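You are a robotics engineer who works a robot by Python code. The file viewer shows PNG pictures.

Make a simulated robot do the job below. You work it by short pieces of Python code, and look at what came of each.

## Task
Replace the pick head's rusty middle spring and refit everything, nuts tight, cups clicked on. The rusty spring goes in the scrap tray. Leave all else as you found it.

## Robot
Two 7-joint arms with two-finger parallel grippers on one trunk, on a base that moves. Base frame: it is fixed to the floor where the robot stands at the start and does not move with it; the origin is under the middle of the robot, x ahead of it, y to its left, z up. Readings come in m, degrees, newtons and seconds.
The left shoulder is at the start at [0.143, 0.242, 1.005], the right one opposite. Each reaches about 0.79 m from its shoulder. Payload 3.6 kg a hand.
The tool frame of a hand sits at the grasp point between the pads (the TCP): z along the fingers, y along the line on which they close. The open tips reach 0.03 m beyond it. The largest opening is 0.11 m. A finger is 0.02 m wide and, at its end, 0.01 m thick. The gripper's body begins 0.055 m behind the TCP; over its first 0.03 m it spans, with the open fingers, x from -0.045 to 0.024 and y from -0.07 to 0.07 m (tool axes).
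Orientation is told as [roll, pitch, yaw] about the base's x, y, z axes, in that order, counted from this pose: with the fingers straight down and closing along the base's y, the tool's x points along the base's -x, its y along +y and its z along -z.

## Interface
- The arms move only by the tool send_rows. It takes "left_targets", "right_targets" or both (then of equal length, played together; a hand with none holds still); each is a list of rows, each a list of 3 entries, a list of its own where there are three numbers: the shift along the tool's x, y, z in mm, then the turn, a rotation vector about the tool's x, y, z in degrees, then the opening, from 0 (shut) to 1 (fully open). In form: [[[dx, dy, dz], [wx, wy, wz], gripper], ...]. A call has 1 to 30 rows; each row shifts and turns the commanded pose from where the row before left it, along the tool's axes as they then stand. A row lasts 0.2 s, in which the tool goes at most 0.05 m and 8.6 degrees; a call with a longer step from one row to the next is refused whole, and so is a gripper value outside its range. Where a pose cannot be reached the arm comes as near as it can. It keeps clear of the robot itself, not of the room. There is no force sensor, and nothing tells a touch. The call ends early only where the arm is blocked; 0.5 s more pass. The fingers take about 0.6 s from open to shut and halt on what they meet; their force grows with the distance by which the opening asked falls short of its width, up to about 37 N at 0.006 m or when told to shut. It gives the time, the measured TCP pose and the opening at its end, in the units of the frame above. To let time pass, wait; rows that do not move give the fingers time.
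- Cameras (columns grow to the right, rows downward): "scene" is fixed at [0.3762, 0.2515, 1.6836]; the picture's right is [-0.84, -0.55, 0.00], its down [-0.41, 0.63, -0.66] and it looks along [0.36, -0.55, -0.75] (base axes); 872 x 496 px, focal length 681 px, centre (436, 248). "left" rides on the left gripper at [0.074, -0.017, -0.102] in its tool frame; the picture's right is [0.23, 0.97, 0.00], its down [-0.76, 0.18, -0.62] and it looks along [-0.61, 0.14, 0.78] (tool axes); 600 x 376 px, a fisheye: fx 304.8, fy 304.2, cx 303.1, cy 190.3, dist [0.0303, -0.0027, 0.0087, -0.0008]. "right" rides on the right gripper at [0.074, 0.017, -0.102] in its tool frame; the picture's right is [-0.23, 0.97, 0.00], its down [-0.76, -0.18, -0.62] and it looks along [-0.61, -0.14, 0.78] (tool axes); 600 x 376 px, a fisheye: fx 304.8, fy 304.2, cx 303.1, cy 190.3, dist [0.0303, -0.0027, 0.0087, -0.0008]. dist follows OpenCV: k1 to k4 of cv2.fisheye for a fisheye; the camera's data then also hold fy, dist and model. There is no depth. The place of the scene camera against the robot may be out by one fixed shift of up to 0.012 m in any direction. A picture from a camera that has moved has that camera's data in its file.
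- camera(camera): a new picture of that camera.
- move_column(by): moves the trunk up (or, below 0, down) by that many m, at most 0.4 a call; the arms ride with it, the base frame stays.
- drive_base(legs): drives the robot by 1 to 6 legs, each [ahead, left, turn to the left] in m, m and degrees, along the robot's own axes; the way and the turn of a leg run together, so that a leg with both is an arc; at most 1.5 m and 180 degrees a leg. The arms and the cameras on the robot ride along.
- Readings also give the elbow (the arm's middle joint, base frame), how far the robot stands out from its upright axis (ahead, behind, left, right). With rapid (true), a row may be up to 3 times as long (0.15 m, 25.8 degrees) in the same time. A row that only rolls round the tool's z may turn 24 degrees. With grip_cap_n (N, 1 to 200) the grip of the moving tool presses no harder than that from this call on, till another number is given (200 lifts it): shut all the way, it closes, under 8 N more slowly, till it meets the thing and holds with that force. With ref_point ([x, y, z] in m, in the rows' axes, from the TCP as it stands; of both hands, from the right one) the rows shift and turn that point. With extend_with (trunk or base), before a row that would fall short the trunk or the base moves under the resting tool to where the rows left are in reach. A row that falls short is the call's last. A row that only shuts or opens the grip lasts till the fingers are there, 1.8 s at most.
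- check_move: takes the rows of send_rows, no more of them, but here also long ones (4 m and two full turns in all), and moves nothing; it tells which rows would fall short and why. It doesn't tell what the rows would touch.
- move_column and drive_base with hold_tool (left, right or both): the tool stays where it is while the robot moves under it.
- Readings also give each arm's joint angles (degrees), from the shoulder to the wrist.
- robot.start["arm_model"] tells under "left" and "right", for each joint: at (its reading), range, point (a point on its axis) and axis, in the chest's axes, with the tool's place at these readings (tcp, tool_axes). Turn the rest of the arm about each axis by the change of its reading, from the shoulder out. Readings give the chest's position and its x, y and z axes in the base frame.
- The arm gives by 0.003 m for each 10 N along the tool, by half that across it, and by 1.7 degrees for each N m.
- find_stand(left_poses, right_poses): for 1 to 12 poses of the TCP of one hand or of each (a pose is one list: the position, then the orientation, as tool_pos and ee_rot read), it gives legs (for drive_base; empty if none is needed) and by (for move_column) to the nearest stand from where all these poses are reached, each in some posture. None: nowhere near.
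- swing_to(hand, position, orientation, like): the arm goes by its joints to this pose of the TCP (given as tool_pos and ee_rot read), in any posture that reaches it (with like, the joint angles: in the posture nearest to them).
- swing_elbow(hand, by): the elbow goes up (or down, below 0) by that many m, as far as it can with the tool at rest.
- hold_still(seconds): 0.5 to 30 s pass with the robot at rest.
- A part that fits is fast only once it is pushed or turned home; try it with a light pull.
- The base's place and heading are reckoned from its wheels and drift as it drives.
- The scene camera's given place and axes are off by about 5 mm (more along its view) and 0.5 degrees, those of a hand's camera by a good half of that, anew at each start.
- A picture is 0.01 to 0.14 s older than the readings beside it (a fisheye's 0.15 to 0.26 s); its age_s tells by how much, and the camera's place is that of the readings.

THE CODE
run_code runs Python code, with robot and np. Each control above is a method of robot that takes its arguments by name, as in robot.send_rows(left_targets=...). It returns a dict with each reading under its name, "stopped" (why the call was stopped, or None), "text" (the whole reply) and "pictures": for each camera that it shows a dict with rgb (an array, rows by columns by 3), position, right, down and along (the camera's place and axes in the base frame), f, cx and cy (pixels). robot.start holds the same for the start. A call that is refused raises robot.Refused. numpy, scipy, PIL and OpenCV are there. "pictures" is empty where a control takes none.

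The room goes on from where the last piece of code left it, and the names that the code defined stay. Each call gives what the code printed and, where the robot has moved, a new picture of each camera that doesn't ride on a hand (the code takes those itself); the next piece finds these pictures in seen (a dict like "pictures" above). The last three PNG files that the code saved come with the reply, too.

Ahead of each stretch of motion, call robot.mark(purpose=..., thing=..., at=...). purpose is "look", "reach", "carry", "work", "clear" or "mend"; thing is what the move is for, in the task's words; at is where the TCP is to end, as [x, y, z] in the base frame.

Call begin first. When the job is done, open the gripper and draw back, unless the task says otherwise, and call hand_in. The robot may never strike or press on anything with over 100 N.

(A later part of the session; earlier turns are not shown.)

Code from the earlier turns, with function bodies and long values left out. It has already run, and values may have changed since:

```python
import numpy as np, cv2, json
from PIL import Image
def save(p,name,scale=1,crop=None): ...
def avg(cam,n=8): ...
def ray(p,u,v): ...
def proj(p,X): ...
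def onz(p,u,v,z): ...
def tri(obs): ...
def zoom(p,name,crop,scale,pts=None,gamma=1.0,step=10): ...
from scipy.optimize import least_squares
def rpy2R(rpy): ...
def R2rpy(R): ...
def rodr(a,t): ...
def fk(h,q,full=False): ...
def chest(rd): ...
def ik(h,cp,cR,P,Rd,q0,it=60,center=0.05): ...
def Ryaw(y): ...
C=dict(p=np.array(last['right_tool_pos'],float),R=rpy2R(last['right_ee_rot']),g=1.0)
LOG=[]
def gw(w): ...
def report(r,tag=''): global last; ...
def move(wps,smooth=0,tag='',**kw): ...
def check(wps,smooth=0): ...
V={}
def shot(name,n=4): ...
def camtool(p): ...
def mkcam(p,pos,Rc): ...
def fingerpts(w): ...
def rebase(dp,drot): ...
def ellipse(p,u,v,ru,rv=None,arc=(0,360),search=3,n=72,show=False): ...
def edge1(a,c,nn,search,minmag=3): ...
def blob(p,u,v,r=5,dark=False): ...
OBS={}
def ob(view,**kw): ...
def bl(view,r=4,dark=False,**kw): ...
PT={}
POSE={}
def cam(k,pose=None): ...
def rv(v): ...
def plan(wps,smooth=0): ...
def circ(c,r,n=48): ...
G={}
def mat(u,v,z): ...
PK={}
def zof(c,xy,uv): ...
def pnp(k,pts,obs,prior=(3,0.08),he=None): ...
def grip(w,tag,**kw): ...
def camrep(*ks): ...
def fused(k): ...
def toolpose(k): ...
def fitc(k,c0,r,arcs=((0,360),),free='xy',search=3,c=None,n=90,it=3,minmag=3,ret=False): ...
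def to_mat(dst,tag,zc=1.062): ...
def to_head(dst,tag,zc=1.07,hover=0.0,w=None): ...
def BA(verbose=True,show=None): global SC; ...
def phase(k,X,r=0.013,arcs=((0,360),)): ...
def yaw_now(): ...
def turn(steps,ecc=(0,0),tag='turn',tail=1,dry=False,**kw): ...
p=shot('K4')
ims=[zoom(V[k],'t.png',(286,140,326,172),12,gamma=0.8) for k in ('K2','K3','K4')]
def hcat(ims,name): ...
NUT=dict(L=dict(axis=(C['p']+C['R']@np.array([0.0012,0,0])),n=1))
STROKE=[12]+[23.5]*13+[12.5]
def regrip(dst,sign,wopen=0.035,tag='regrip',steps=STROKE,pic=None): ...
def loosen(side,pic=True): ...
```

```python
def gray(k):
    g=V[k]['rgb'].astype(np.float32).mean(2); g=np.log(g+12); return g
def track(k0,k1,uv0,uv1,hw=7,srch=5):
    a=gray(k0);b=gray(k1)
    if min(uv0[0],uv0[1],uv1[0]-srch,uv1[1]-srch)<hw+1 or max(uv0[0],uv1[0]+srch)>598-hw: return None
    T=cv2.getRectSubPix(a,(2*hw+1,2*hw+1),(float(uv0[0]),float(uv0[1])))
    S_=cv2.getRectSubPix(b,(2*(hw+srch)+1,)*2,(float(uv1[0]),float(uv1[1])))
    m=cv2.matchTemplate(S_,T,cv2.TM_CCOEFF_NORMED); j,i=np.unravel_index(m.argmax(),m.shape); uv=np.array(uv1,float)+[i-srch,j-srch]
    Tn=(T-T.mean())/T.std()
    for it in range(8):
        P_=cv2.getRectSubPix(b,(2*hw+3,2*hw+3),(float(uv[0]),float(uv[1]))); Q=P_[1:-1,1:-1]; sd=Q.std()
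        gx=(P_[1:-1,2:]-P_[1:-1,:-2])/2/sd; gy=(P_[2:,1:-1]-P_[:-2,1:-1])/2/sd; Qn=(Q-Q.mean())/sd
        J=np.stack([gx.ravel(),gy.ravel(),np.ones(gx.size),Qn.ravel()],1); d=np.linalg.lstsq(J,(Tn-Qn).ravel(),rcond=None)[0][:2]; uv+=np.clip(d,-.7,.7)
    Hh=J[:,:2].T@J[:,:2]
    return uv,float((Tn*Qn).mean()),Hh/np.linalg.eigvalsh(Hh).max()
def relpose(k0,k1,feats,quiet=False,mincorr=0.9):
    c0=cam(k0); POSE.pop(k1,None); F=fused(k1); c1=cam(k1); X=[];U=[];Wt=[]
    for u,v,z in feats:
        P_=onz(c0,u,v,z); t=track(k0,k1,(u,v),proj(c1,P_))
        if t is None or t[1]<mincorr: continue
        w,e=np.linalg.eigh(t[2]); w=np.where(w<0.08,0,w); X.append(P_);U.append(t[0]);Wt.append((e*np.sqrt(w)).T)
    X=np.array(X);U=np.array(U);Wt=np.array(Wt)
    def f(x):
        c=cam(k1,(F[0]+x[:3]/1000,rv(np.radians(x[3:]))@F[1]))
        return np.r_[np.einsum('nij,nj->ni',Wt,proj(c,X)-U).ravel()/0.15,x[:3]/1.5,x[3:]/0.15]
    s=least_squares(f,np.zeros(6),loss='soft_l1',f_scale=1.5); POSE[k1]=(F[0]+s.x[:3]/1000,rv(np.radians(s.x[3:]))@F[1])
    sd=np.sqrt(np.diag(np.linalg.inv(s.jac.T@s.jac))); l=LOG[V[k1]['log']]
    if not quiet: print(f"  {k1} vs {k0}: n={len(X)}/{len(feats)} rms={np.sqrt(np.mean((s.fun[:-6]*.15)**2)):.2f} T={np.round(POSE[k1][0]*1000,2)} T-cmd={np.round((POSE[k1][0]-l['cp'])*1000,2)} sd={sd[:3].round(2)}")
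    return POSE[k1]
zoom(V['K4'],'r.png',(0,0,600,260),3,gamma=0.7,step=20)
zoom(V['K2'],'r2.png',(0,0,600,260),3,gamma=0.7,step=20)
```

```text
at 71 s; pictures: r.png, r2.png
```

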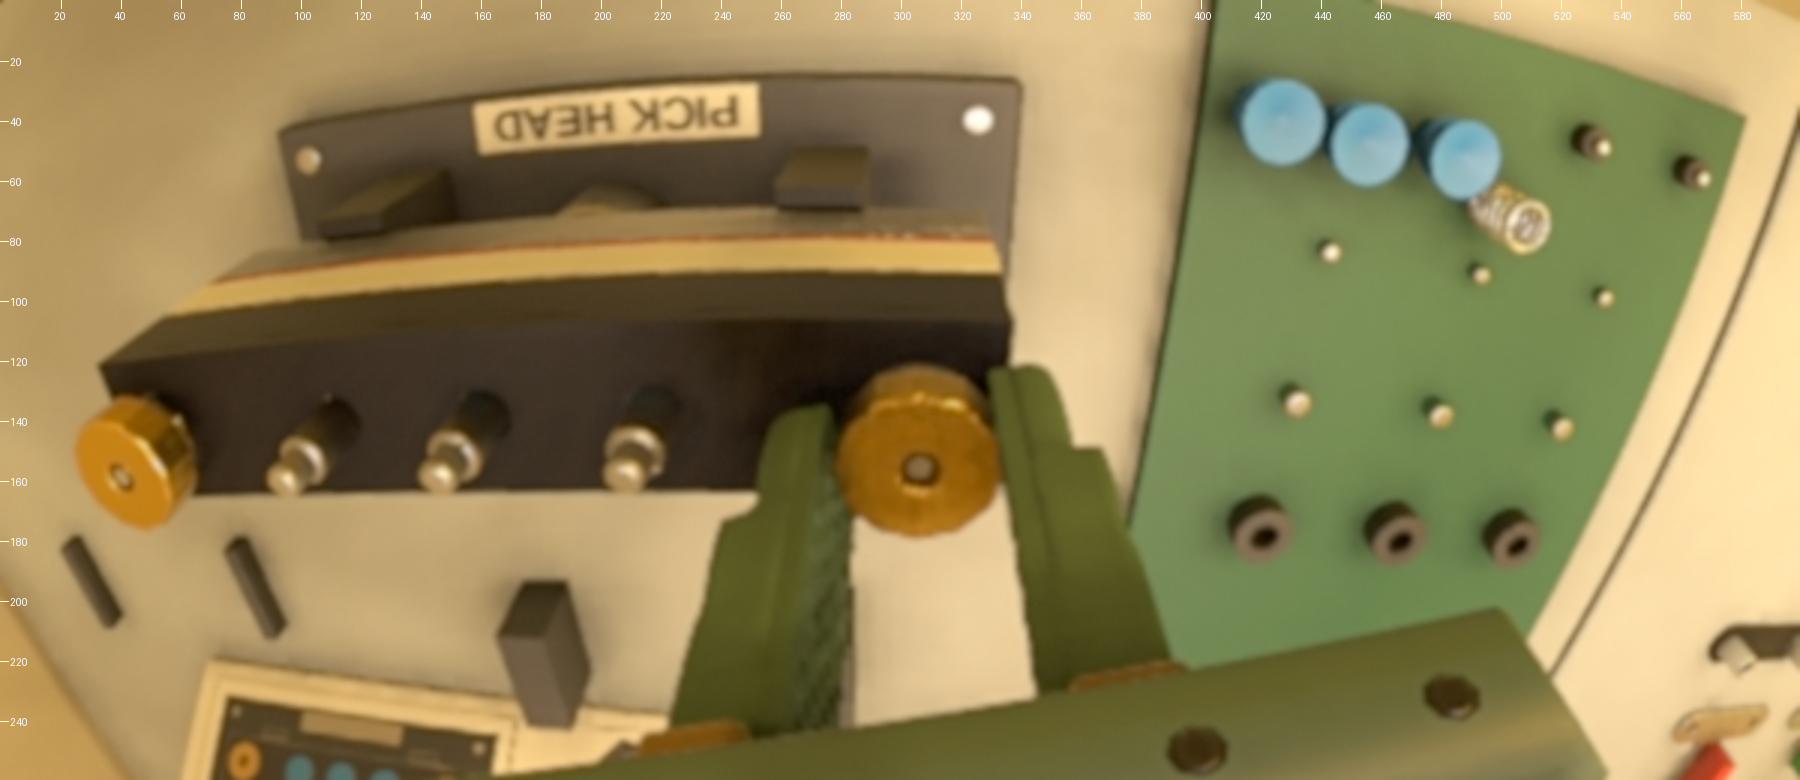

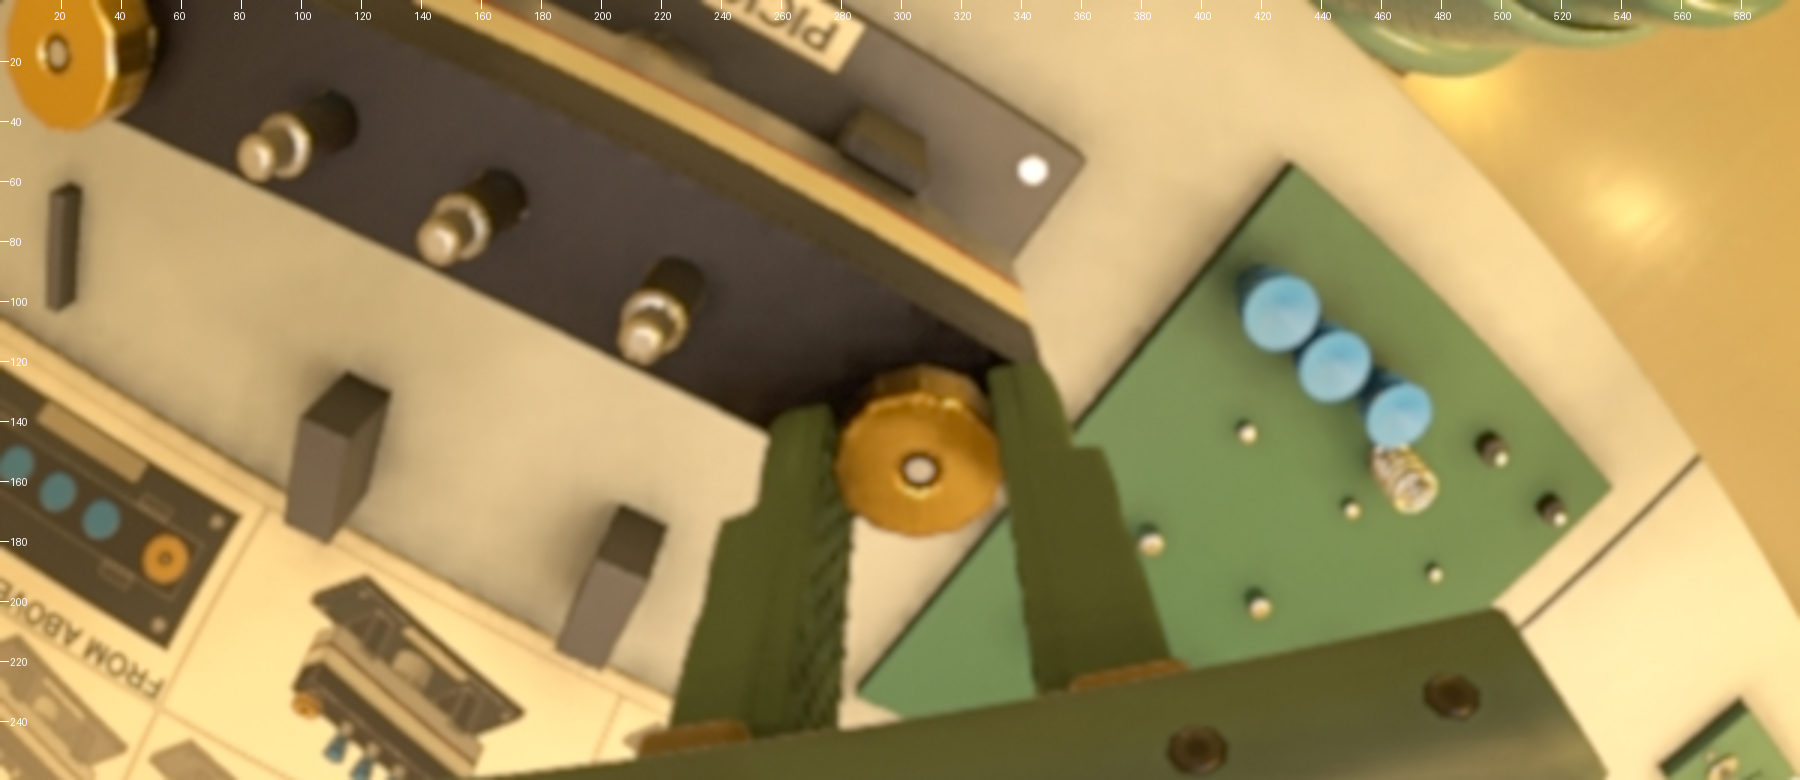

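```python
def z3(**kw): return {k:(v[0]/3-.5,v[1]/3-.5) for k,v in kw.items()}
ob('K4',**z3(lab1=(758,83),lab2=(760,135),lab3=(480,155),lab4=(474,103),covNL=(1013,320),covNR=(98,365),nutR=(122,477),tipL=(624,473),tipM=(438,476),tipR=(285,481),r1=(1262,536),r2=(1398,540),r3=(1514,544),spr=(1527,226),mat3=(1745,119),kR=(1283,122),kM=(1370,145),kL=(1466,160),s3=(308,160)))
bl('K4',r=6,**z3(s2=(978,119.5))); bl('K4',**z3(sp1=(1331,252),sp2=(1481,275),sp3=(1605,298),cp1=(1297,403),cp2=(1441,415),cp3=(1562,427),pegA=(1603,147),pegB=(1703,178)))
ob('K2',**z3(nutR=(57,53),tipL=(642,343),tipM=(440,244),tipR=(257,159),spr=(1414,487),mat2=(1292,164),mat3=(1612,487),mat1=(858,692),lab1=(864,27),lab2=(836,73),nutL=(919,469),kR=(1282,313),kM=(1335,366),kL=(1399,415)))
bl('K2',r=6,**z3(s2=(1032,170))); bl('K2',**z3(sp1=(1247,433),sp2=(1351,510),sp3=(1434,574),cp1=(1152,543),cp2=(1260,607),pegA=(1501,458),pegB=(1560,517)))
ob('K3',s1=(309.8,34.3),s2=(267.3,101.3),covFL=(297.7,96.7)); bl('v0',r=3,pegB=(382,24))
ob('I2',kL=(273.5,41),kM=(295.8,111),kR=(304.2,162),sp1=(372.8,73.2)); ob('E2',kL=(307.2,167.5),spr=(330,110.6),sp2=(374.3,81.5))
zoom(V['K3'],'r.png',(0,0,600,260),3,gamma=0.7,step=20)
BA()
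FE4=[(325.5,39.4,.872),(102,53,.872),(250,30,.871),(251,43,.871),(160,49,.871),(205,38,.871),(333,89,.956),(57,104,.956),(200,91,.956),(280,90,.956),(120,97,.956),(33,121,.975),(207,152,.996),(148,154,.996),(97,156,.996),(40,158,.993),(443,83,.871),(493,91,.871),(534,99,.871),(432,134,.873),(480,138,.873),(420,178,.877),(466,179,.877),(504,180,.877),(532,48,.876),(566,58,.876),(175,196,.87),(80,183,.868),(338,27,.871)]
for k in ('L1b','L2b'): relpose('K4',k,FE4)
def nuttop(k,axis,z0):
    return fitc(k,np.r_[axis[:2],z0],0.0132,((130,230),),'z',search=4)
for k,z in (('K4',.994),('L1b',.995),('L2b',.996)): nuttop(k,PT['nutL'],z)
```

```text
HE [ 3.82 -1.06 -4.19 -0.13  0.22  0.05] sd [0.32 0.25 1.15 0.07 0.08 0.08] finger {'x': np.float64(0.009806222975872771), 'z': np.float64(0.029761556557599246)}
A [ 0.2   1.16 -1.28 -0.05  0.01  0.09] vs cmd [ 1.3 -0.5 -0.5] {}
B [ 0.75 -0.24  0.17 -0.05 -0.06 -0.02] vs cmd [0.5 0.3 0.2] {'nutR': [0.2, 0.9]}
v0 [-1.36 -0.73  1.89 -0.01  0.21 -0.  ] vs cmd [0.9 0.9 0.1] {}
C [-0.42  0.06 -0.25  0.01  0.01  0.  ] vs cmd [ 0.5 -0.   0.2] {}
D [ 0.17  0.16 -0.58 -0.    0.01 -0.02] vs cmd [ 1.6  0.  -0.4] {}
J [ 0.63 -0.26 -0.03  0.   -0.05  0.52] vs cmd [ 1.  -0.2  0.5] {}
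E [-0.51 -0.21 -0.36  0.01  0.02  0.04] vs cmd [1.7 0.6 0.7] {}
H [-0.15 -0.02  1.02 -0.01  0.01  0.  ] vs cmd [ 0.8  0.2 -0.5] {}
H3 [-0.51 -0.2  -0.53  0.01  0.   -0.01] vs cmd [ 1.8  0.8 -1.6] {}
F [-0.7   0.25 -0.29  0.    0.   -0.01] vs cmd [ 0.4  1.8 -0. ] {}
K4 [ 0.07 -0.38  0.98  0.03  0.03 -0.47] vs cmd [1.5 0.9 1.7] {}
K2 [-0.05 -0.42  0.76  0.09 -0.01 -0.07] vs cmd [1.5 0.9 0.5] {'spr': [-0.0, 0.9]}
K3 [ 0.7   0.23 -0.27  0.02 -0.01 -0.  ] vs cmd [1.9 0.9 0.4] {}
I2 [-0.19 -0.45  0.42 -0.   -0.    0.01] vs cmd [ 1.7 -0.  -0.6] {}
E2 [-0.33 -0.27  0.18 -0.   -0.    0.01] vs cmd [ 1.5  0.3 -1.5] {}
nutL [ 674.  -117.6  993.5] [0.2 0.2 1.2]
cupL [ 680.1 -165.2 1011. ] [0.3 0.4 1.3]
cupM [ 684.5 -199.2 1010.6] [0.3 0.4 1.3]
cupR [ 688.8 -233.  1011.1] [0.3 0.5 1.3]
s2 [ 638.6 -106.   873. ] [0.2 0.3 1.3]
s3 [ 662.9 -299.1  875. ] [0.5 1.  1.9]
lab1 [ 637.  -164.4  871.1] [0.3 0.3 1.5]
lab2 [ 651.2 -162.6  871.2] [0.4 0.3 1.6]
lab3 [ 662.1 -242.9  871.8] [0.8 1.2 2.9]
lab4 [ 646.9 -244.4  872.4] [0.4 0.8 1.9]
covNL [ 654.4 -104.7  974.9] [0.2 0.3 1.3]
covFL [ 689.5 -100.2  974.9] [0.3 0.3 1.2]
covNR [ 679.7 -297.4  975.8] [0.5 0.8 1.4]
mat1 [831.2 -18.8 866.1] [0.6 0.5 1.4]
mat4 [806.4 178.3 866.7] [1.8 1.9 3.2]
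sp1 [653.6   4.  872.4] [0.3 0.3 1.2]
cp1 [703.1  10.2 874.8] [0.3 0.3 1.2]
cp2 [696.2  64.6 874.9] [0.4 0.4 1.2]
cp3 [689.4 119.5 874.9] [0.5 0.8 1.5]
r1 [753.4  15.7 878.5] [0.4 0.5 1.4]
r2 [747.   71.  877.7] [0.5 0.6 1.4]
r3 [740.  126.5 876.5] [0.6 0.9 1.5]
nutR [ 694.4 -278.9  994.8] [0.4 0.6 1.3]
s1 [705.6 -97.4 872.3] [0.3 0.3 1.4]
mat2 [585.9 -49.8 864.6] [0.3 0.4 1.3]
sp2 [646.6  58.5 872.6] [0.3 0.3 1.2]
spr [624.6  53.3 889.5] [0.3 0.4 1.2]
sp3 [640.  113.3 872.4] [0.5 0.9 1.5]
pegA [593.6  79.8 879.1] [0.4 0.4 1.2]
pegB [587.8 125.8 879.6] [0.5 1.  1.5]
tipL [ 680.3 -165.   997.2] [0.2 0.2 1.2]
tipM [ 684.5 -198.9  997.7] [0.3 0.3 1.2]
tipR [ 689.  -232.1  997.8] [0.9 0.9 1.7]
mat3 [561.2 146.5 867.2] [1.1 6.6 5.8]
kR [618.9 -30.7 888.5] [0.3 0.3 1.2]
kM [617.9  -4.8 888.6] [0.3 0.3 1.2]
kL [612.8  25.6 888.6] [0.3 0.3 1.2]
  L1b vs K4: n=29/29 rms=0.26 T=[ 674.09 -117.92 1012.63] T-cmd=[1.82 0.73 0.22] sd=[0.08 0.08 0.07]
  L2b vs K4: n=29/29 rms=0.12 T=[ 673.81 -117.72 1014.39] T-cmd=[1.54 0.92 1.06] sd=[0.07 0.06 0.06]
  K4 circle W=[ 674.  -117.6  995.6] r=13.20 tool=[ 0.88 -0.01 17.6 ] n=25/25 mad=0.22
  L1b circle W=[ 674.  -117.6  997.1] r=13.20 tool=[-0.02  0.3  15.56] n=25/25 mad=0.16
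  L2b circle W=[ 674.  -117.6  997.2] r=13.20 tool=[-0.23 -0.02 17.16] n=25/25 mad=0.18
at 71 s; pictures: r.png
```

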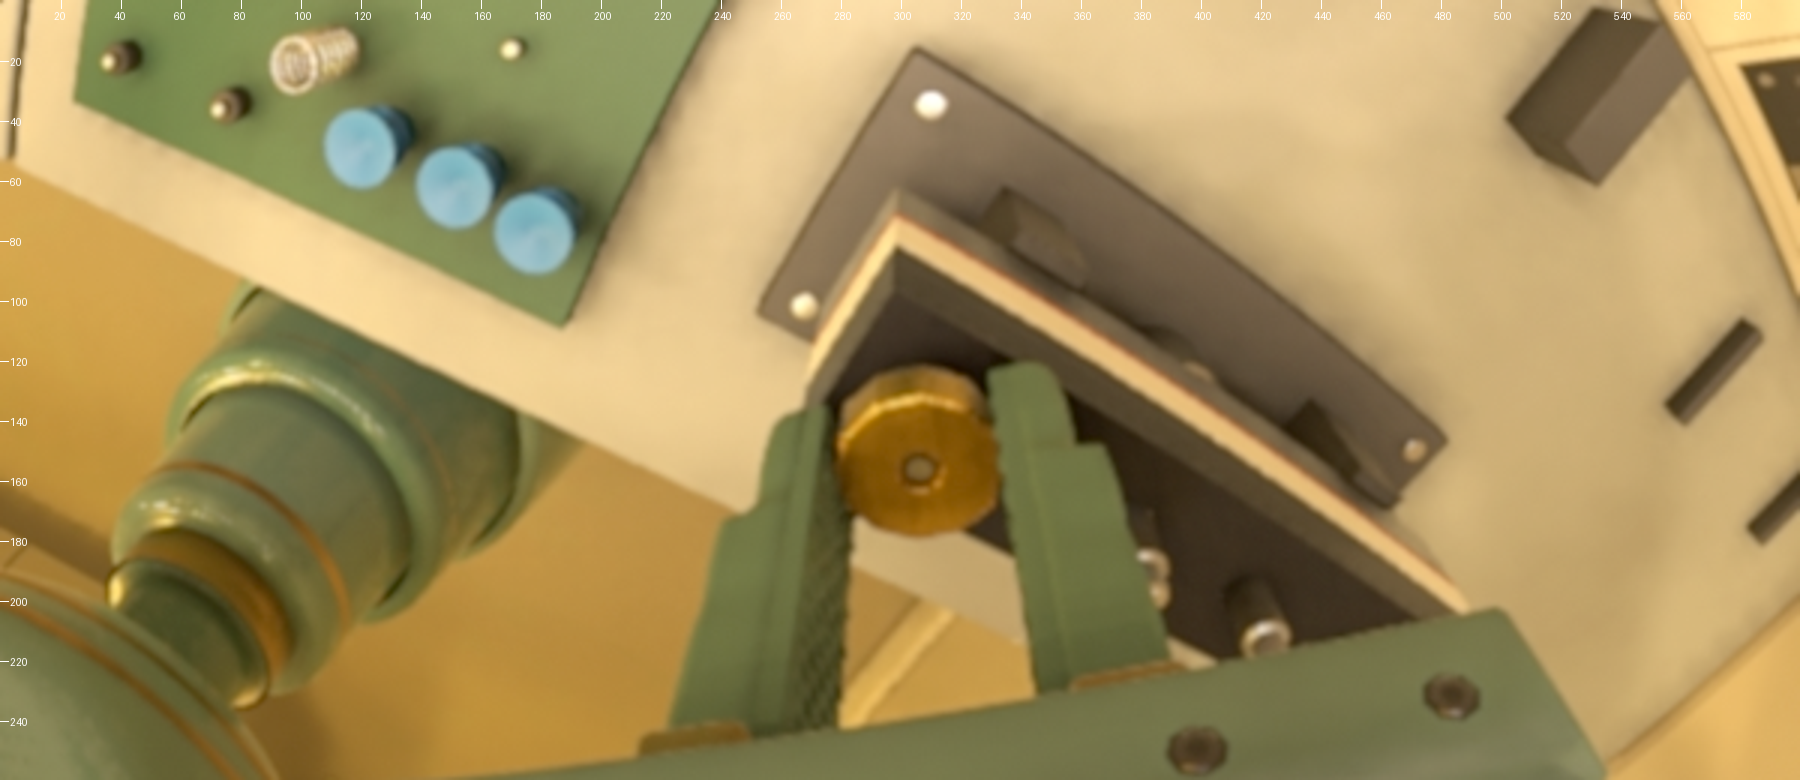

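```python
r=move([dict(d=[0,0,0.003],n=1),dict(n=2)],0,'pull test'); shot('L2c')
relpose('K4','L2c',FE4); nuttop('L2c',PT['nutL'],.997)
FE2=[(343.5,56.5,.872),(287,9,.871),(278,23,.871),(361,53,.871),(341,107,.956),(280,75,.956),(200,33,.956),(216,110,.996),(150,78,.996),(88,51,.996),(19,18,.994),(415,144,.871),(450,170,.871),(478,191,.871),(384,180,.873),(420,202,.873),(498,150,.876),(518,170,.876),(430,55,.866),(116,126,.865),(208,170,.865),(22,62,.867),(55,186,.90),(230,131,.975),(130,85,.975)]
for k in ('L1a','L2a'): relpose('K2',k,FE2)
for k,z in (('K2',.994),('L1a',.995),('L2a',.996)): nuttop(k,PT['nutL'],z)
hcat([zoom(V[k],'t2.png',(265,75,350,185),6,gamma=0.7) for k in ('K4','L2b','L2c')],'t2.png')
```

```text
[30] pull test t=71.8 cmd=[ 672.3 -118.6 1016.3] meas-cmd=[ 1.8  1.4 -2.6] drot=[ 0.13 -0.06 -0.2 ] w=0.026 q=[ 103   77 -110  125 -124   94 -161] stop=None
  L2c vs K4: n=29/29 rms=0.10 T=[ 673.99 -117.69 1014.41] T-cmd=[ 1.73  0.95 -1.93] sd=[0.07 0.06 0.06]
  L2c circle W=[ 674.  -117.6  997.5] r=13.20 tool=[-0.02  0.03 16.86] n=25/25 mad=0.20
  L1a vs K2: n=24/25 rms=0.14 T=[ 673.32 -117.97 1011.5 ] T-cmd=[ 1.06  0.68 -0.92] sd=[0.06 0.06 0.07]
  L2a vs K2: n=24/25 rms=0.09 T=[ 673.86 -117.57 1013.12] T-cmd=[ 1.6   1.08 -0.21] sd=[0.05 0.06 0.06]
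  K2 circle W=[ 674.  -117.6  994.3] r=13.20 tool=[ 0.84 -0.06 17.67] n=21/25 mad=0.17
  L1a circle W=[ 674.  -117.6  995.2] r=13.20 tool=[-0.7  -0.27 16.34] n=21/25 mad=0.24
  L2a circle W=[ 674.  -117.6  996.2] r=13.20 tool=[-0.12 -0.16 16.94] n=22/25 mad=0.21
at 72 s; pictures: scene, t2.png
```

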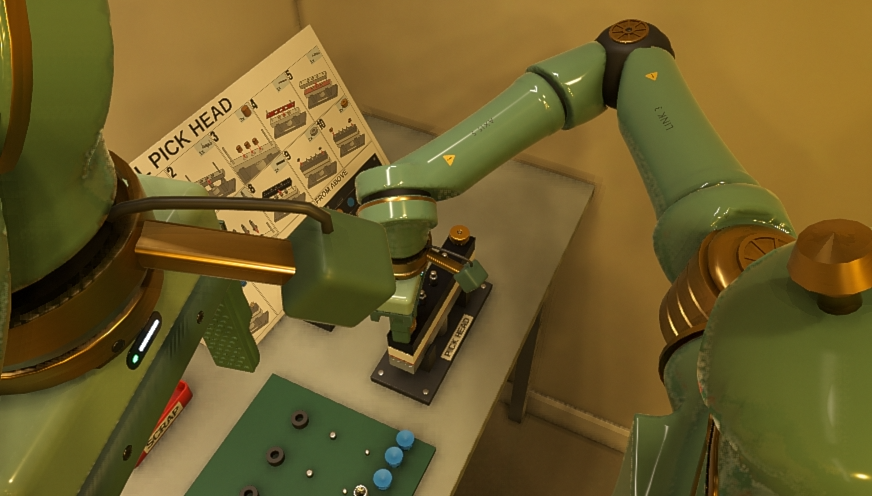

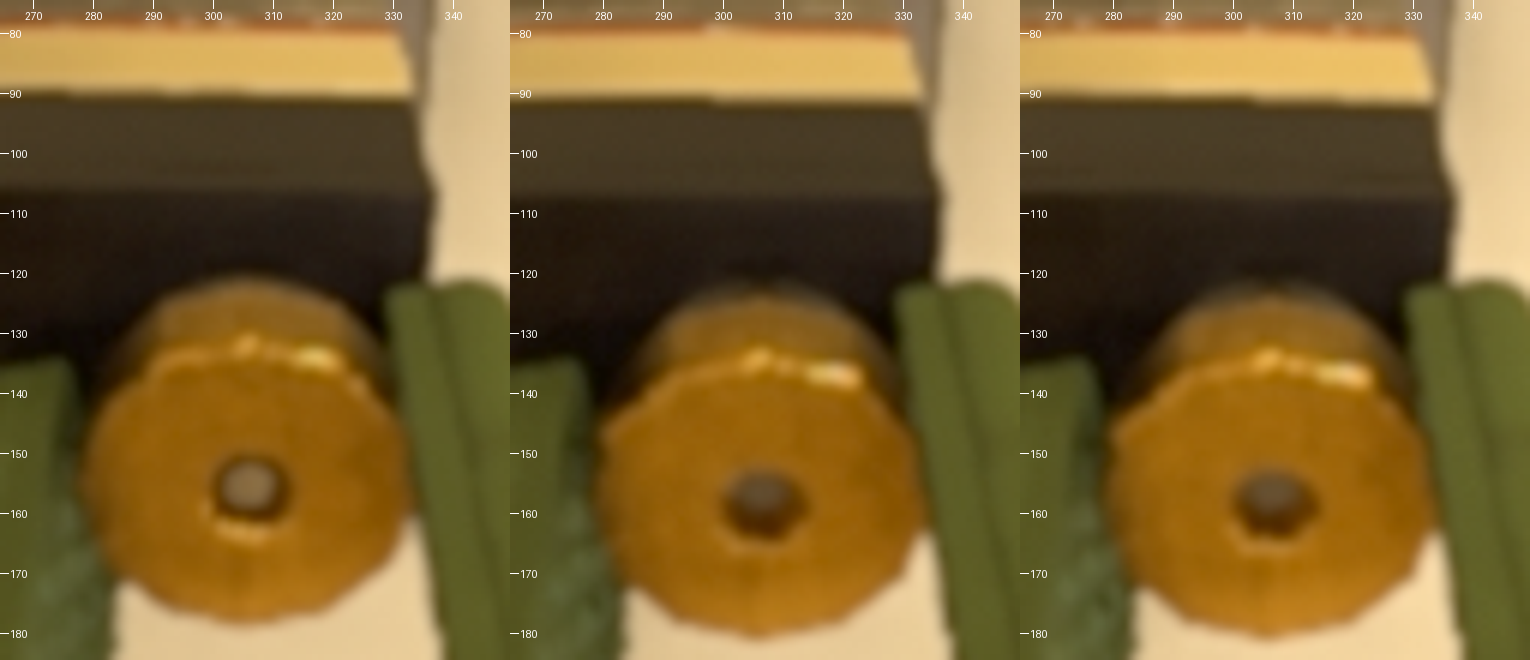

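```python
def stroke(sign,dz,tag,total=330,tail=2,first=8.0):
    g=round(C['g'],5); n=int(np.ceil((total-first)/23.5)); st=(total-first)/n
    rows=[[[0,0,-dz*1000],[0,0,sign*first],g]]+[[[0,0,0],[0,0,sign*st],g] for i in range(n)]+[[[0,0,0],[0,0,0],g]]*tail
    r=robot.send_rows(right_targets=rows)
    C['p']=C['p']-C['R'][:,2]*dz; C['R']=C['R']@rv(np.radians([0,0,sign*total]))
    if r['stopped']: print(r['text'])
    report(r,tag); return r
def regrip(dst,sign,wopen=0.035,tag='regrip',total=330,tail=1):
    g=round(gw(wopen),5); d=C['R'].T@(dst-C['p'])*1000; n=int(np.ceil((total-8)/23.5)); st=(total-8)/n
    rows=[[[0,0,0],[0,0,0],g],[[round(float(x),4) for x in d],[0,0,sign*8.0],g]]+[[[0,0,0],[0,0,sign*st],g] for i in range(n)]+[[[0,0,0],[0,0,0],g]]*tail
    r=robot.send_rows(right_targets=rows)
    C['R']=C['R']@rv(np.radians([0,0,sign*total])); C['p']=dst.copy(); C['g']=g
    if r['stopped']: print(r['text'])
    report(r,tag); return r
def loosen(side,refa,fa,refb,fb):
    N=NUT[side]; n=N['n']; dst=N['axis']+[0,0,0.000917*n]
    r=regrip(dst,+1,tag=f"{side}{n} rewind")
    if r['stopped']: return None
    move([dict(w=0.016,n=1)],0,'grip'); a,b=f"{side}{n}a",f"{side}{n}b"; shot(a,3)
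    r=stroke(-1,0.003,f"{side}{n} stroke",tail=1); shot(b,3); N['n']+=1
    Ta=relpose(refa,a,fa)[0]; Tb=relpose(refb,b,fb)[0]; rise=(Tb[2]-Ta[2])*1000; print('   RISE',round(rise,2))
    return None if r['stopped'] else rise
for i in range(4):
    rise=loosen('L','K2',FE2,'K4',FE4)
    if rise is None or rise>1.9 or rise<0.5: break
n=NUT['L']['n']-1
hcat([zoom(V[k],'t2.png',(265,75,350,185),6,gamma=0.7) for k in (f'L{n-1}b',f'L{n}a',f'L{n}b')],'t2.png')
```

```text
[31] L3 rewind t=75.7 cmd=[ 672.3 -118.6 1014.3] meas-cmd=[2.1 0.8 0.2] drot=[ 0.16 -0.12 -0.3 ] w=0.0353 q=[  81   78  -85  125 -129  101  165] stop=None
[32] grip t=76.3 cmd=[ 672.3 -118.6 1014.3] meas-cmd=[1.6 0.4 0.4] drot=[ 0.02 -0.14 -0.1 ] w=0.0264 q=[  81   78  -85  125 -129  101  165] stop=None
[33] L3 stroke t=80.0 cmd=[ 672.3 -118.6 1017.3] meas-cmd=[ 0.   0.4 -1.1] drot=[ 0.04 -0.09 -0.  ] w=0.0264 q=[ 101   77 -108  125 -125   95 -162] stop=None
  L3a vs K2: n=24/25 rms=0.10 T=[ 673.47 -118.11 1014.08] T-cmd=[ 1.21  0.54 -0.17] sd=[0.05 0.07 0.07]
  L3b vs K4: n=29/29 rms=0.16 T=[ 673.63 -117.83 1015.59] T-cmd=[ 1.37  0.82 -1.66] sd=[0.07 0.07 0.06]
   RISE 1.51
[34] L4 rewind t=84.0 cmd=[ 672.3 -118.6 1015.2] meas-cmd=[1.2 1.2 1.1] drot=[-0.04 -0.22 -0.2 ] w=0.0353 q=[  79   77  -83  125 -130  102  164] stop=None
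[35] grip t=84.6 cmd=[ 672.3 -118.6 1015.2] meas-cmd=[0.9 1.3 1.1] drot=[-0.12 -0.16 -0.  ] w=0.0261 q=[  79   77  -83  125 -130  102  165] stop=None
[36] L4 stroke t=88.1 cmd=[ 672.3 -118.6 1018.2] meas-cmd=[0.7 0.4 0.6] drot=[ 0.06 -0.41  0.1 ] w=0.0261 q=[ 102   77 -108  126 -125   96 -162] stop=None
  L4a vs K2: n=24/25 rms=0.09 T=[ 673.8  -117.59 1015.28] T-cmd=[1.54 1.06 0.11] sd=[0.05 0.07 0.06]
  L4b vs K4: n=29/29 rms=0.13 T=[ 673.3  -118.15 1018.79] T-cmd=[1.04 0.5  0.62] sd=[0.07 0.08 0.07]
   RISE 3.5
at 88 s; pictures: scene, t2.png
```

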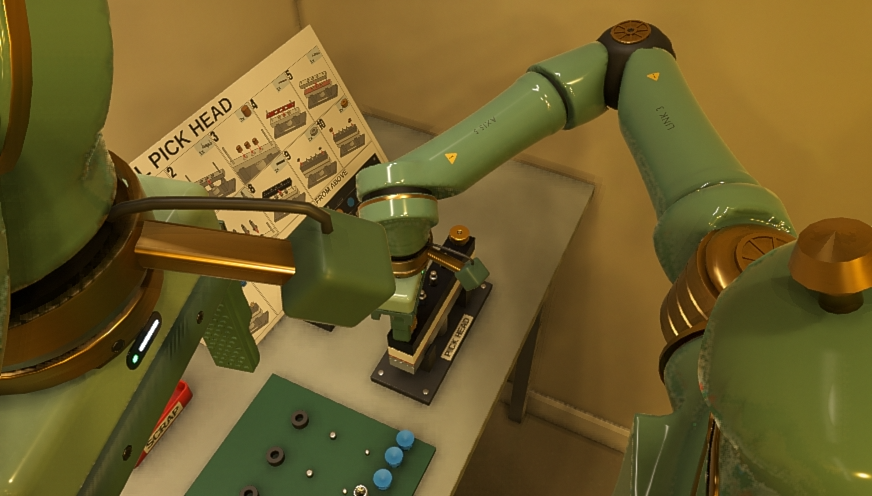

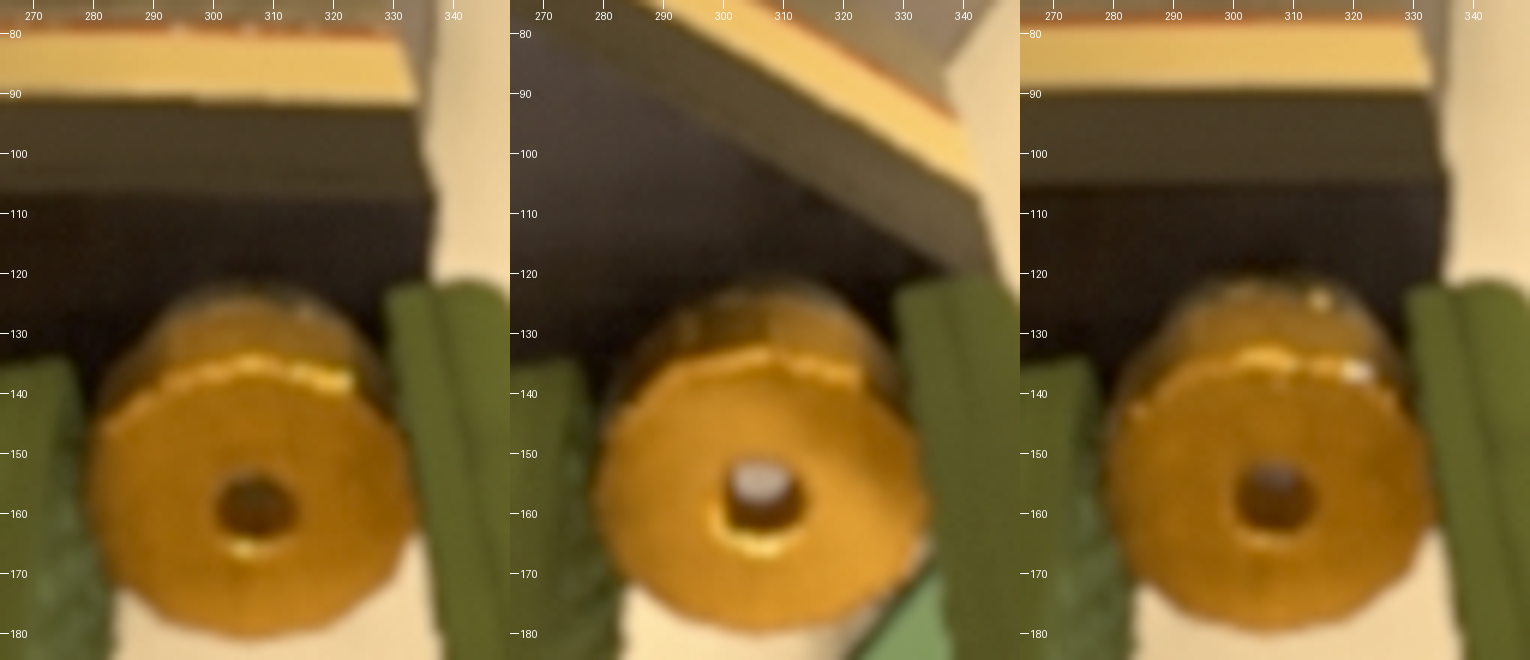

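```python
robot.mark(purpose='carry',thing='left nut',at=list(mat(98,15,0.8995)))
r=move([dict(d=[0,0,0.008],v=4),dict(d=[0,0,0.022],v=8),dict(n=2)],0,'nutL lift')
p=shot('L5'); relpose('K4','L5',FE4,mincorr=0.8)
zoom(p,'r.png',(255,60,355,190),9,gamma=0.6)
S1=avg('scene',6); zoom(S1,'s.png',(370,270,450,380),10,gamma=0.6)
```

```text
[37] nutL lift t=89.5 cmd=[ 672.3 -118.6 1048.2] meas-cmd=[0.2 1.7 0. ] drot=[-0.02 -0.22 -0.  ] w=0.0261 q=[ 105   78 -106  126 -123  101 -164] stop=None
  L5 vs K4: n=29/29 rms=0.22 T=[ 672.02 -117.43 1048.17] T-cmd=[-0.24  1.22 -0.  ] sd=[0.11 0.12 0.11]
at 90 s; pictures: scene, r.png, s.png
```

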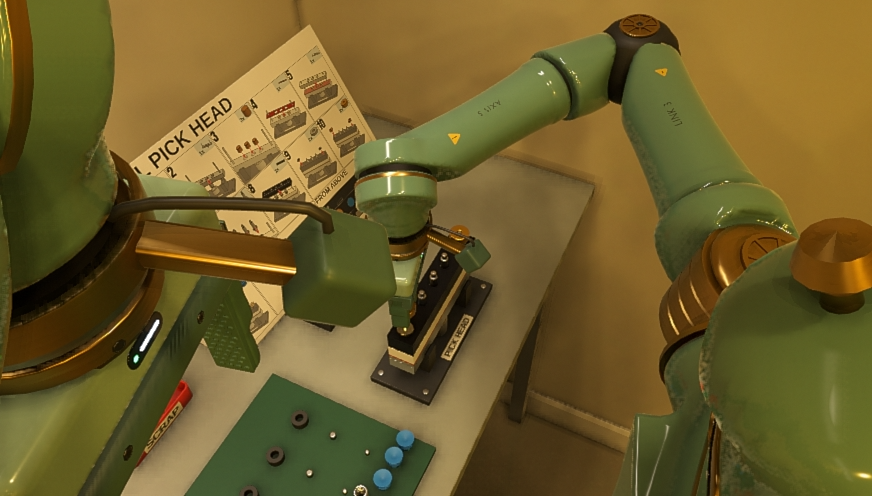

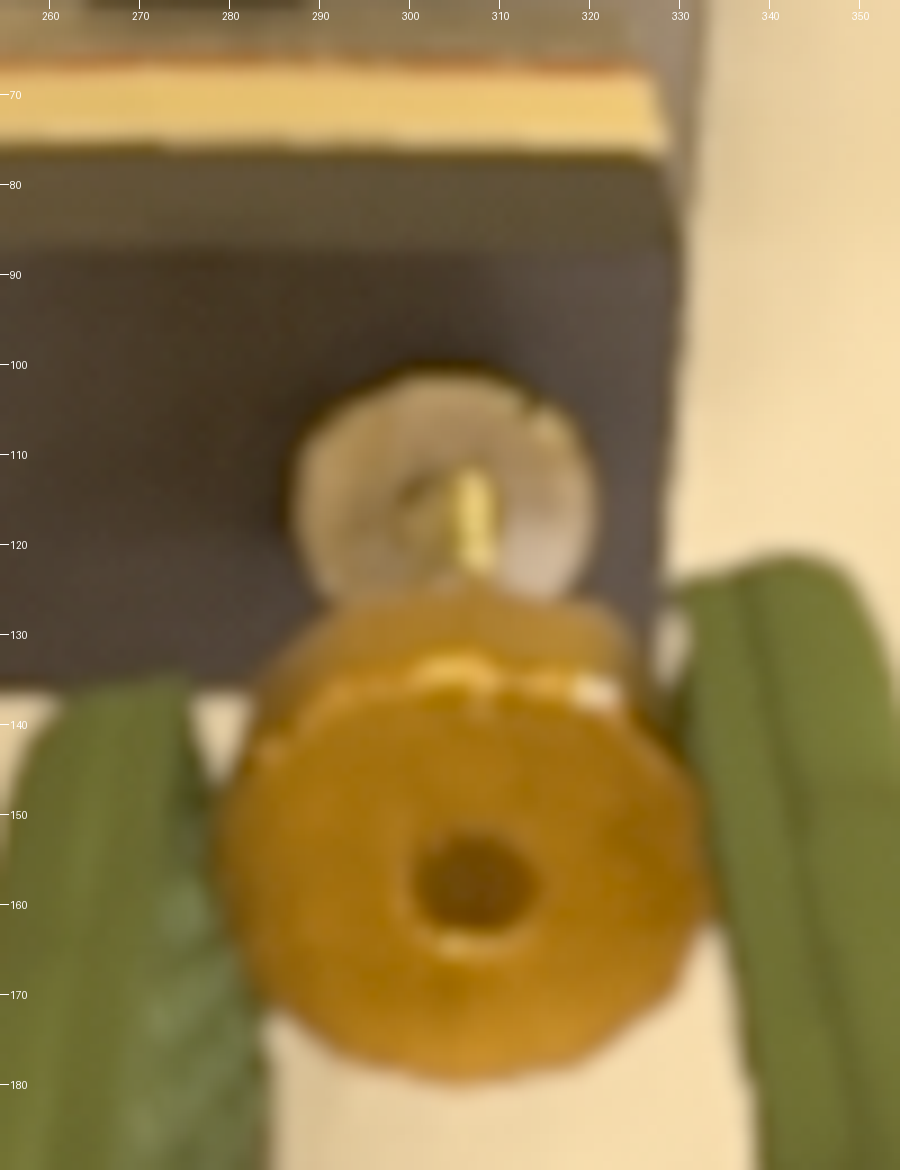

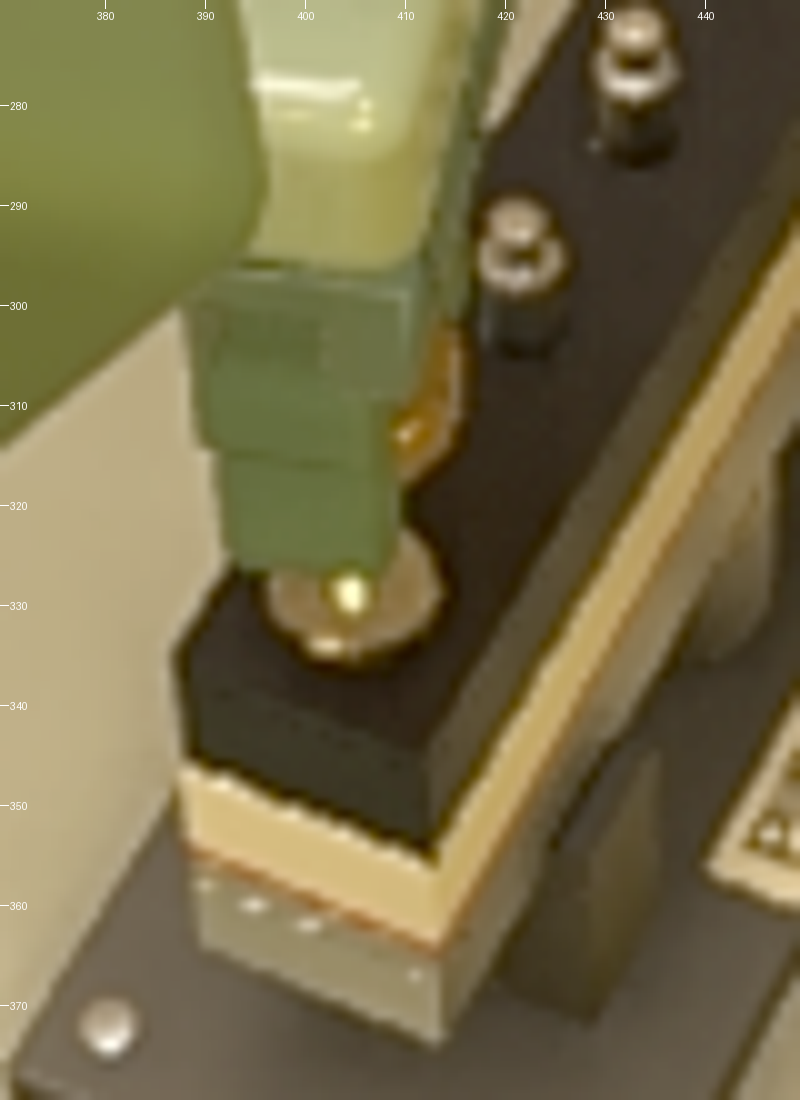

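```python
f=fitc('L5',np.r_[PT['nutL'][:2],0.979],0.0108,((-120,120),),'yzr',search=3)
f=fitc('L5',np.r_[PT['nutL'][:2],0.979],0.0108,((-120,120),),'xyr',search=3)
print(zof(SC,PT['nutL'],(404.8,328.3)),proj(SC,PT['nutL']))
PK['nutL']=mat(98,15,0.8990)
dst=PK['nutL']
r=move([dict(p=np.r_[0.676,-0.055,1.045],v=30),dict(p=dst+[0,0,0.09],yaw=7.1),dict(p=dst+[0,0,0.03],v=30),dict(p=dst+[0,0,0.012],v=12),dict(n=1)],2,'nutL above mat')
p=shot('M'); c=cam('M'); camrep('M')
zoom(p,'r.png',(100,0,520,240),4,proj(c,np.vstack([PT[k] for k in ('sp1','sp2','cp1','cp2','r1','r2','kR','kM','s1','s2')])),gamma=0.7)
```

```text
L5 circle W=[ 674.  -118.   979.7] r=10.23 tool=[-1.31 -1.22 68.46] n=60/60 mad=0.12
  L5 circle W=[ 674.4 -117.9  979. ] r=10.28 tool=[-1.63 -1.29 69.18] n=60/60 mad=0.12
0.9785469453085264 [404.5971 321.378 ]
[38] nutL above mat t=92.0 cmd=[681.4 -23.8 911. ] meas-cmd=[2.7 2.6 0.2] drot=[-0.07 -0.21 -0.  ] w=0.0261 q=[  86   55 -109  112 -129   81 -128] stop=None
M cam [3.7 1.6 0.1] [-0.11 -0.03  0.04] meas [2.7 2.6 0.2] [-0.07 -0.21 -0.  ] fk [ 1.1  1.2 -0.1] [-0.04 -0.27  0.01] 0.196
at 92 s; pictures: scene, r.png
```

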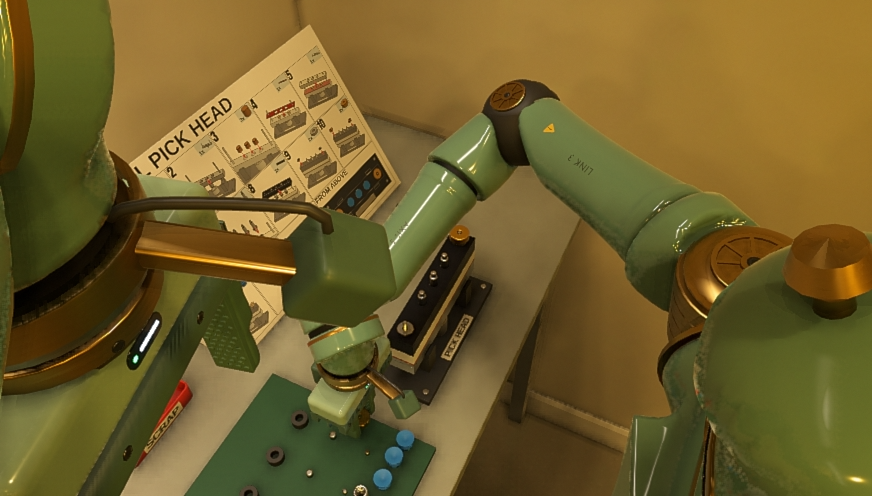

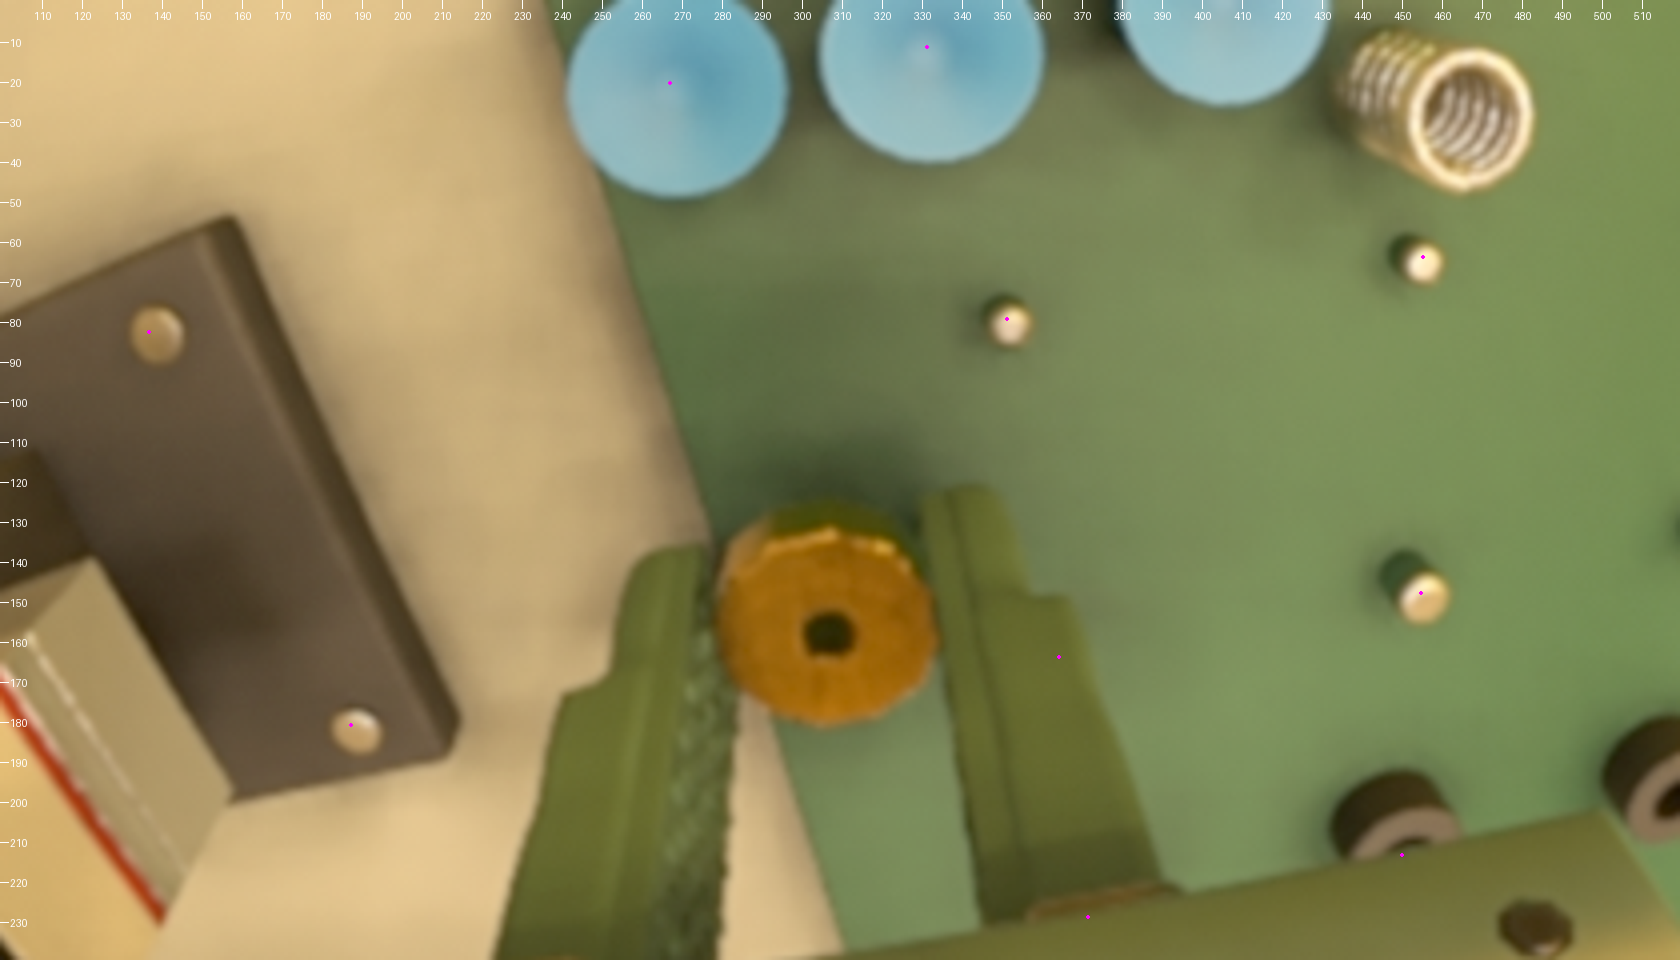

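```python
ob('M',s2=(138.7,83),s1=(188.5,182),sp1=(352,80.5),sp2=(455.3,65.2),cp2=(455.3,149),spr=(467,29),kR=(268.7,21.3))
o=OBS['M']; pnp('M',[PT[k] for k in o],list(o.values()),prior=(3,0.2))
PK['nutL'][2]=0.8975
r=move([dict(p=PK['nutL']+[0,0,0.004],v=5),dict(p=PK['nutL'],n=2),dict(n=2)],0,'nutL down')
shot('M2'); FM=[(138.7,83,.873),(188.5,182,.873),(352,80,.872),(455,65,.872),(455,149,.874),(467,29,.889),(268,48,.888),(332,39,.888),(241,21,.888),(360,12,.888),(157,55,.868),(213,180,.868),(123,140,.92),(448,195,.868),(406,25,.888)]
relpose('M','M2',FM,mincorr=0.8); camrep('M2')
```

```text
M pnp [ 2.02  2.03  0.25 -0.08  0.1   0.1 ] rms 0.39
[39] nutL down t=93.3 cmd=[681.4 -23.8 897.5] meas-cmd=[2.5 1.7 2.2] drot=[-0.19 -0.12 -0.  ] w=0.0261 q=[  84   54 -109  111 -130   79 -127] stop=None
  M2 vs M: n=14/15 rms=0.60 T=[682.87 -21.81 898.89] T-cmd=[1.44 2.02 1.39] sd=[0.05 0.07 0.11]
M2 cam [3.4 1.  0.9] [-0.18 -0.09  0.03] meas [2.5 1.7 2.2] [-0.19 -0.12 -0.  ] fk [0.  0.8 1. ] [-0.16 -0.21  0.03] 0.196
at 93 s; pictures: scene
```

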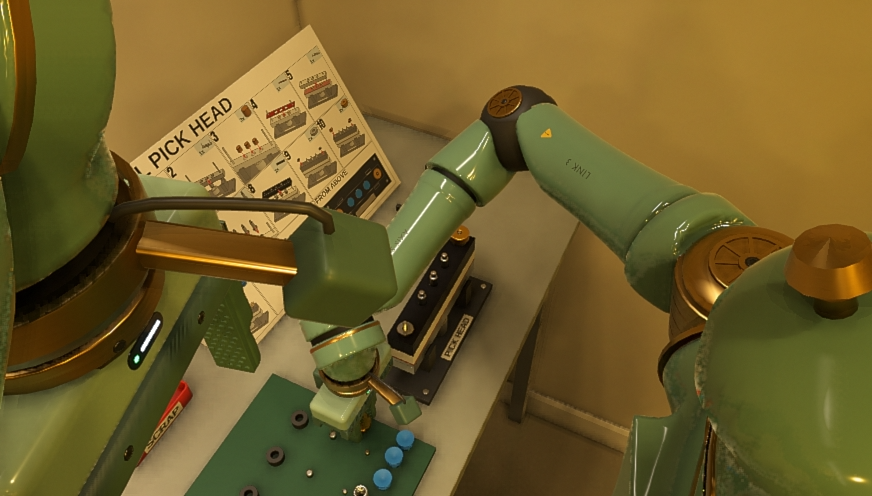

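```python
robot.mark(purpose='clear',thing='left nut',at=list(PK['nutL']+[0,0,0.04]))
grip(0.034,'release nutL'); shot('M3'); zoom(V['M3'],'e2.png',(240,100,380,200),5,gamma=0.7)
G['washL']=np.array([0.6730,-0.1185,1.0050])
robot.mark(purpose='reach',thing='left washer',at=list(G['washL']))
r=move([dict(d=[0,0.002,0.04],v=20),dict(p=np.r_[0.680,-0.028,1.02],roll=24,n=3),dict(p=G['washL']+[0,0.02,0.045],roll=42,n=6,w=0.029),dict(p=G['washL']+[0,0,0.02],roll=24,n=3),dict(p=G['washL']+[0,0,0.009],n=1),dict(n=1)],2,'washL hover')
p=shot('N'); c=cam('N'); camrep('N'); print(yaw_now())
f=fitc('N',np.r_[PT['nutL'][:2],0.979],0.0103,((-130,130),),'xyr',search=4)
zoom(p,'r.png',(220,60,400,240),6,np.vstack([f['uv'],proj(c,np.array([PT[k] for k in ('nutL','covNL','covFL','tipL','s1','s2')]))]),gamma=0.7)
```

```text
[40] release nutL t=93.9 cmd=[681.4 -23.8 897.5] meas-cmd=[0.9 2.3 0.6] drot=[-0.09 -0.11  0.1 ] w=0.0342 q=[  84   54 -109  111 -130   79 -127] stop=None
   shift in tool axes mm [1.51 0.79 1.6 ] cam [-0.02  1.    1.1 ]
[41] washL hover t=98.0 cmd=[ 673.  -118.5 1014. ] meas-cmd=[0.8 1.6 1.1] drot=[ 0.11 -0.09  0.2 ] w=0.029 q=[  91   78  -96  125 -127   98  -58] stop=None
N cam [ 1.9  1.3 -0.5] [ 0.16 -0.01  0.19] meas [0.8 1.6 1.1] [ 0.11 -0.09  0.2 ] fk [-0.3  0.7 -0.1] [ 0.18 -0.19  0.11] 0.195
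-82.90000000000002
  N circle W=[ 674.2 -118.1  979. ] r=10.32 tool=[-1.68  0.09 35.39] n=65/65 mad=0.14
at 98 s; pictures: scene, e2.png, r.png
```

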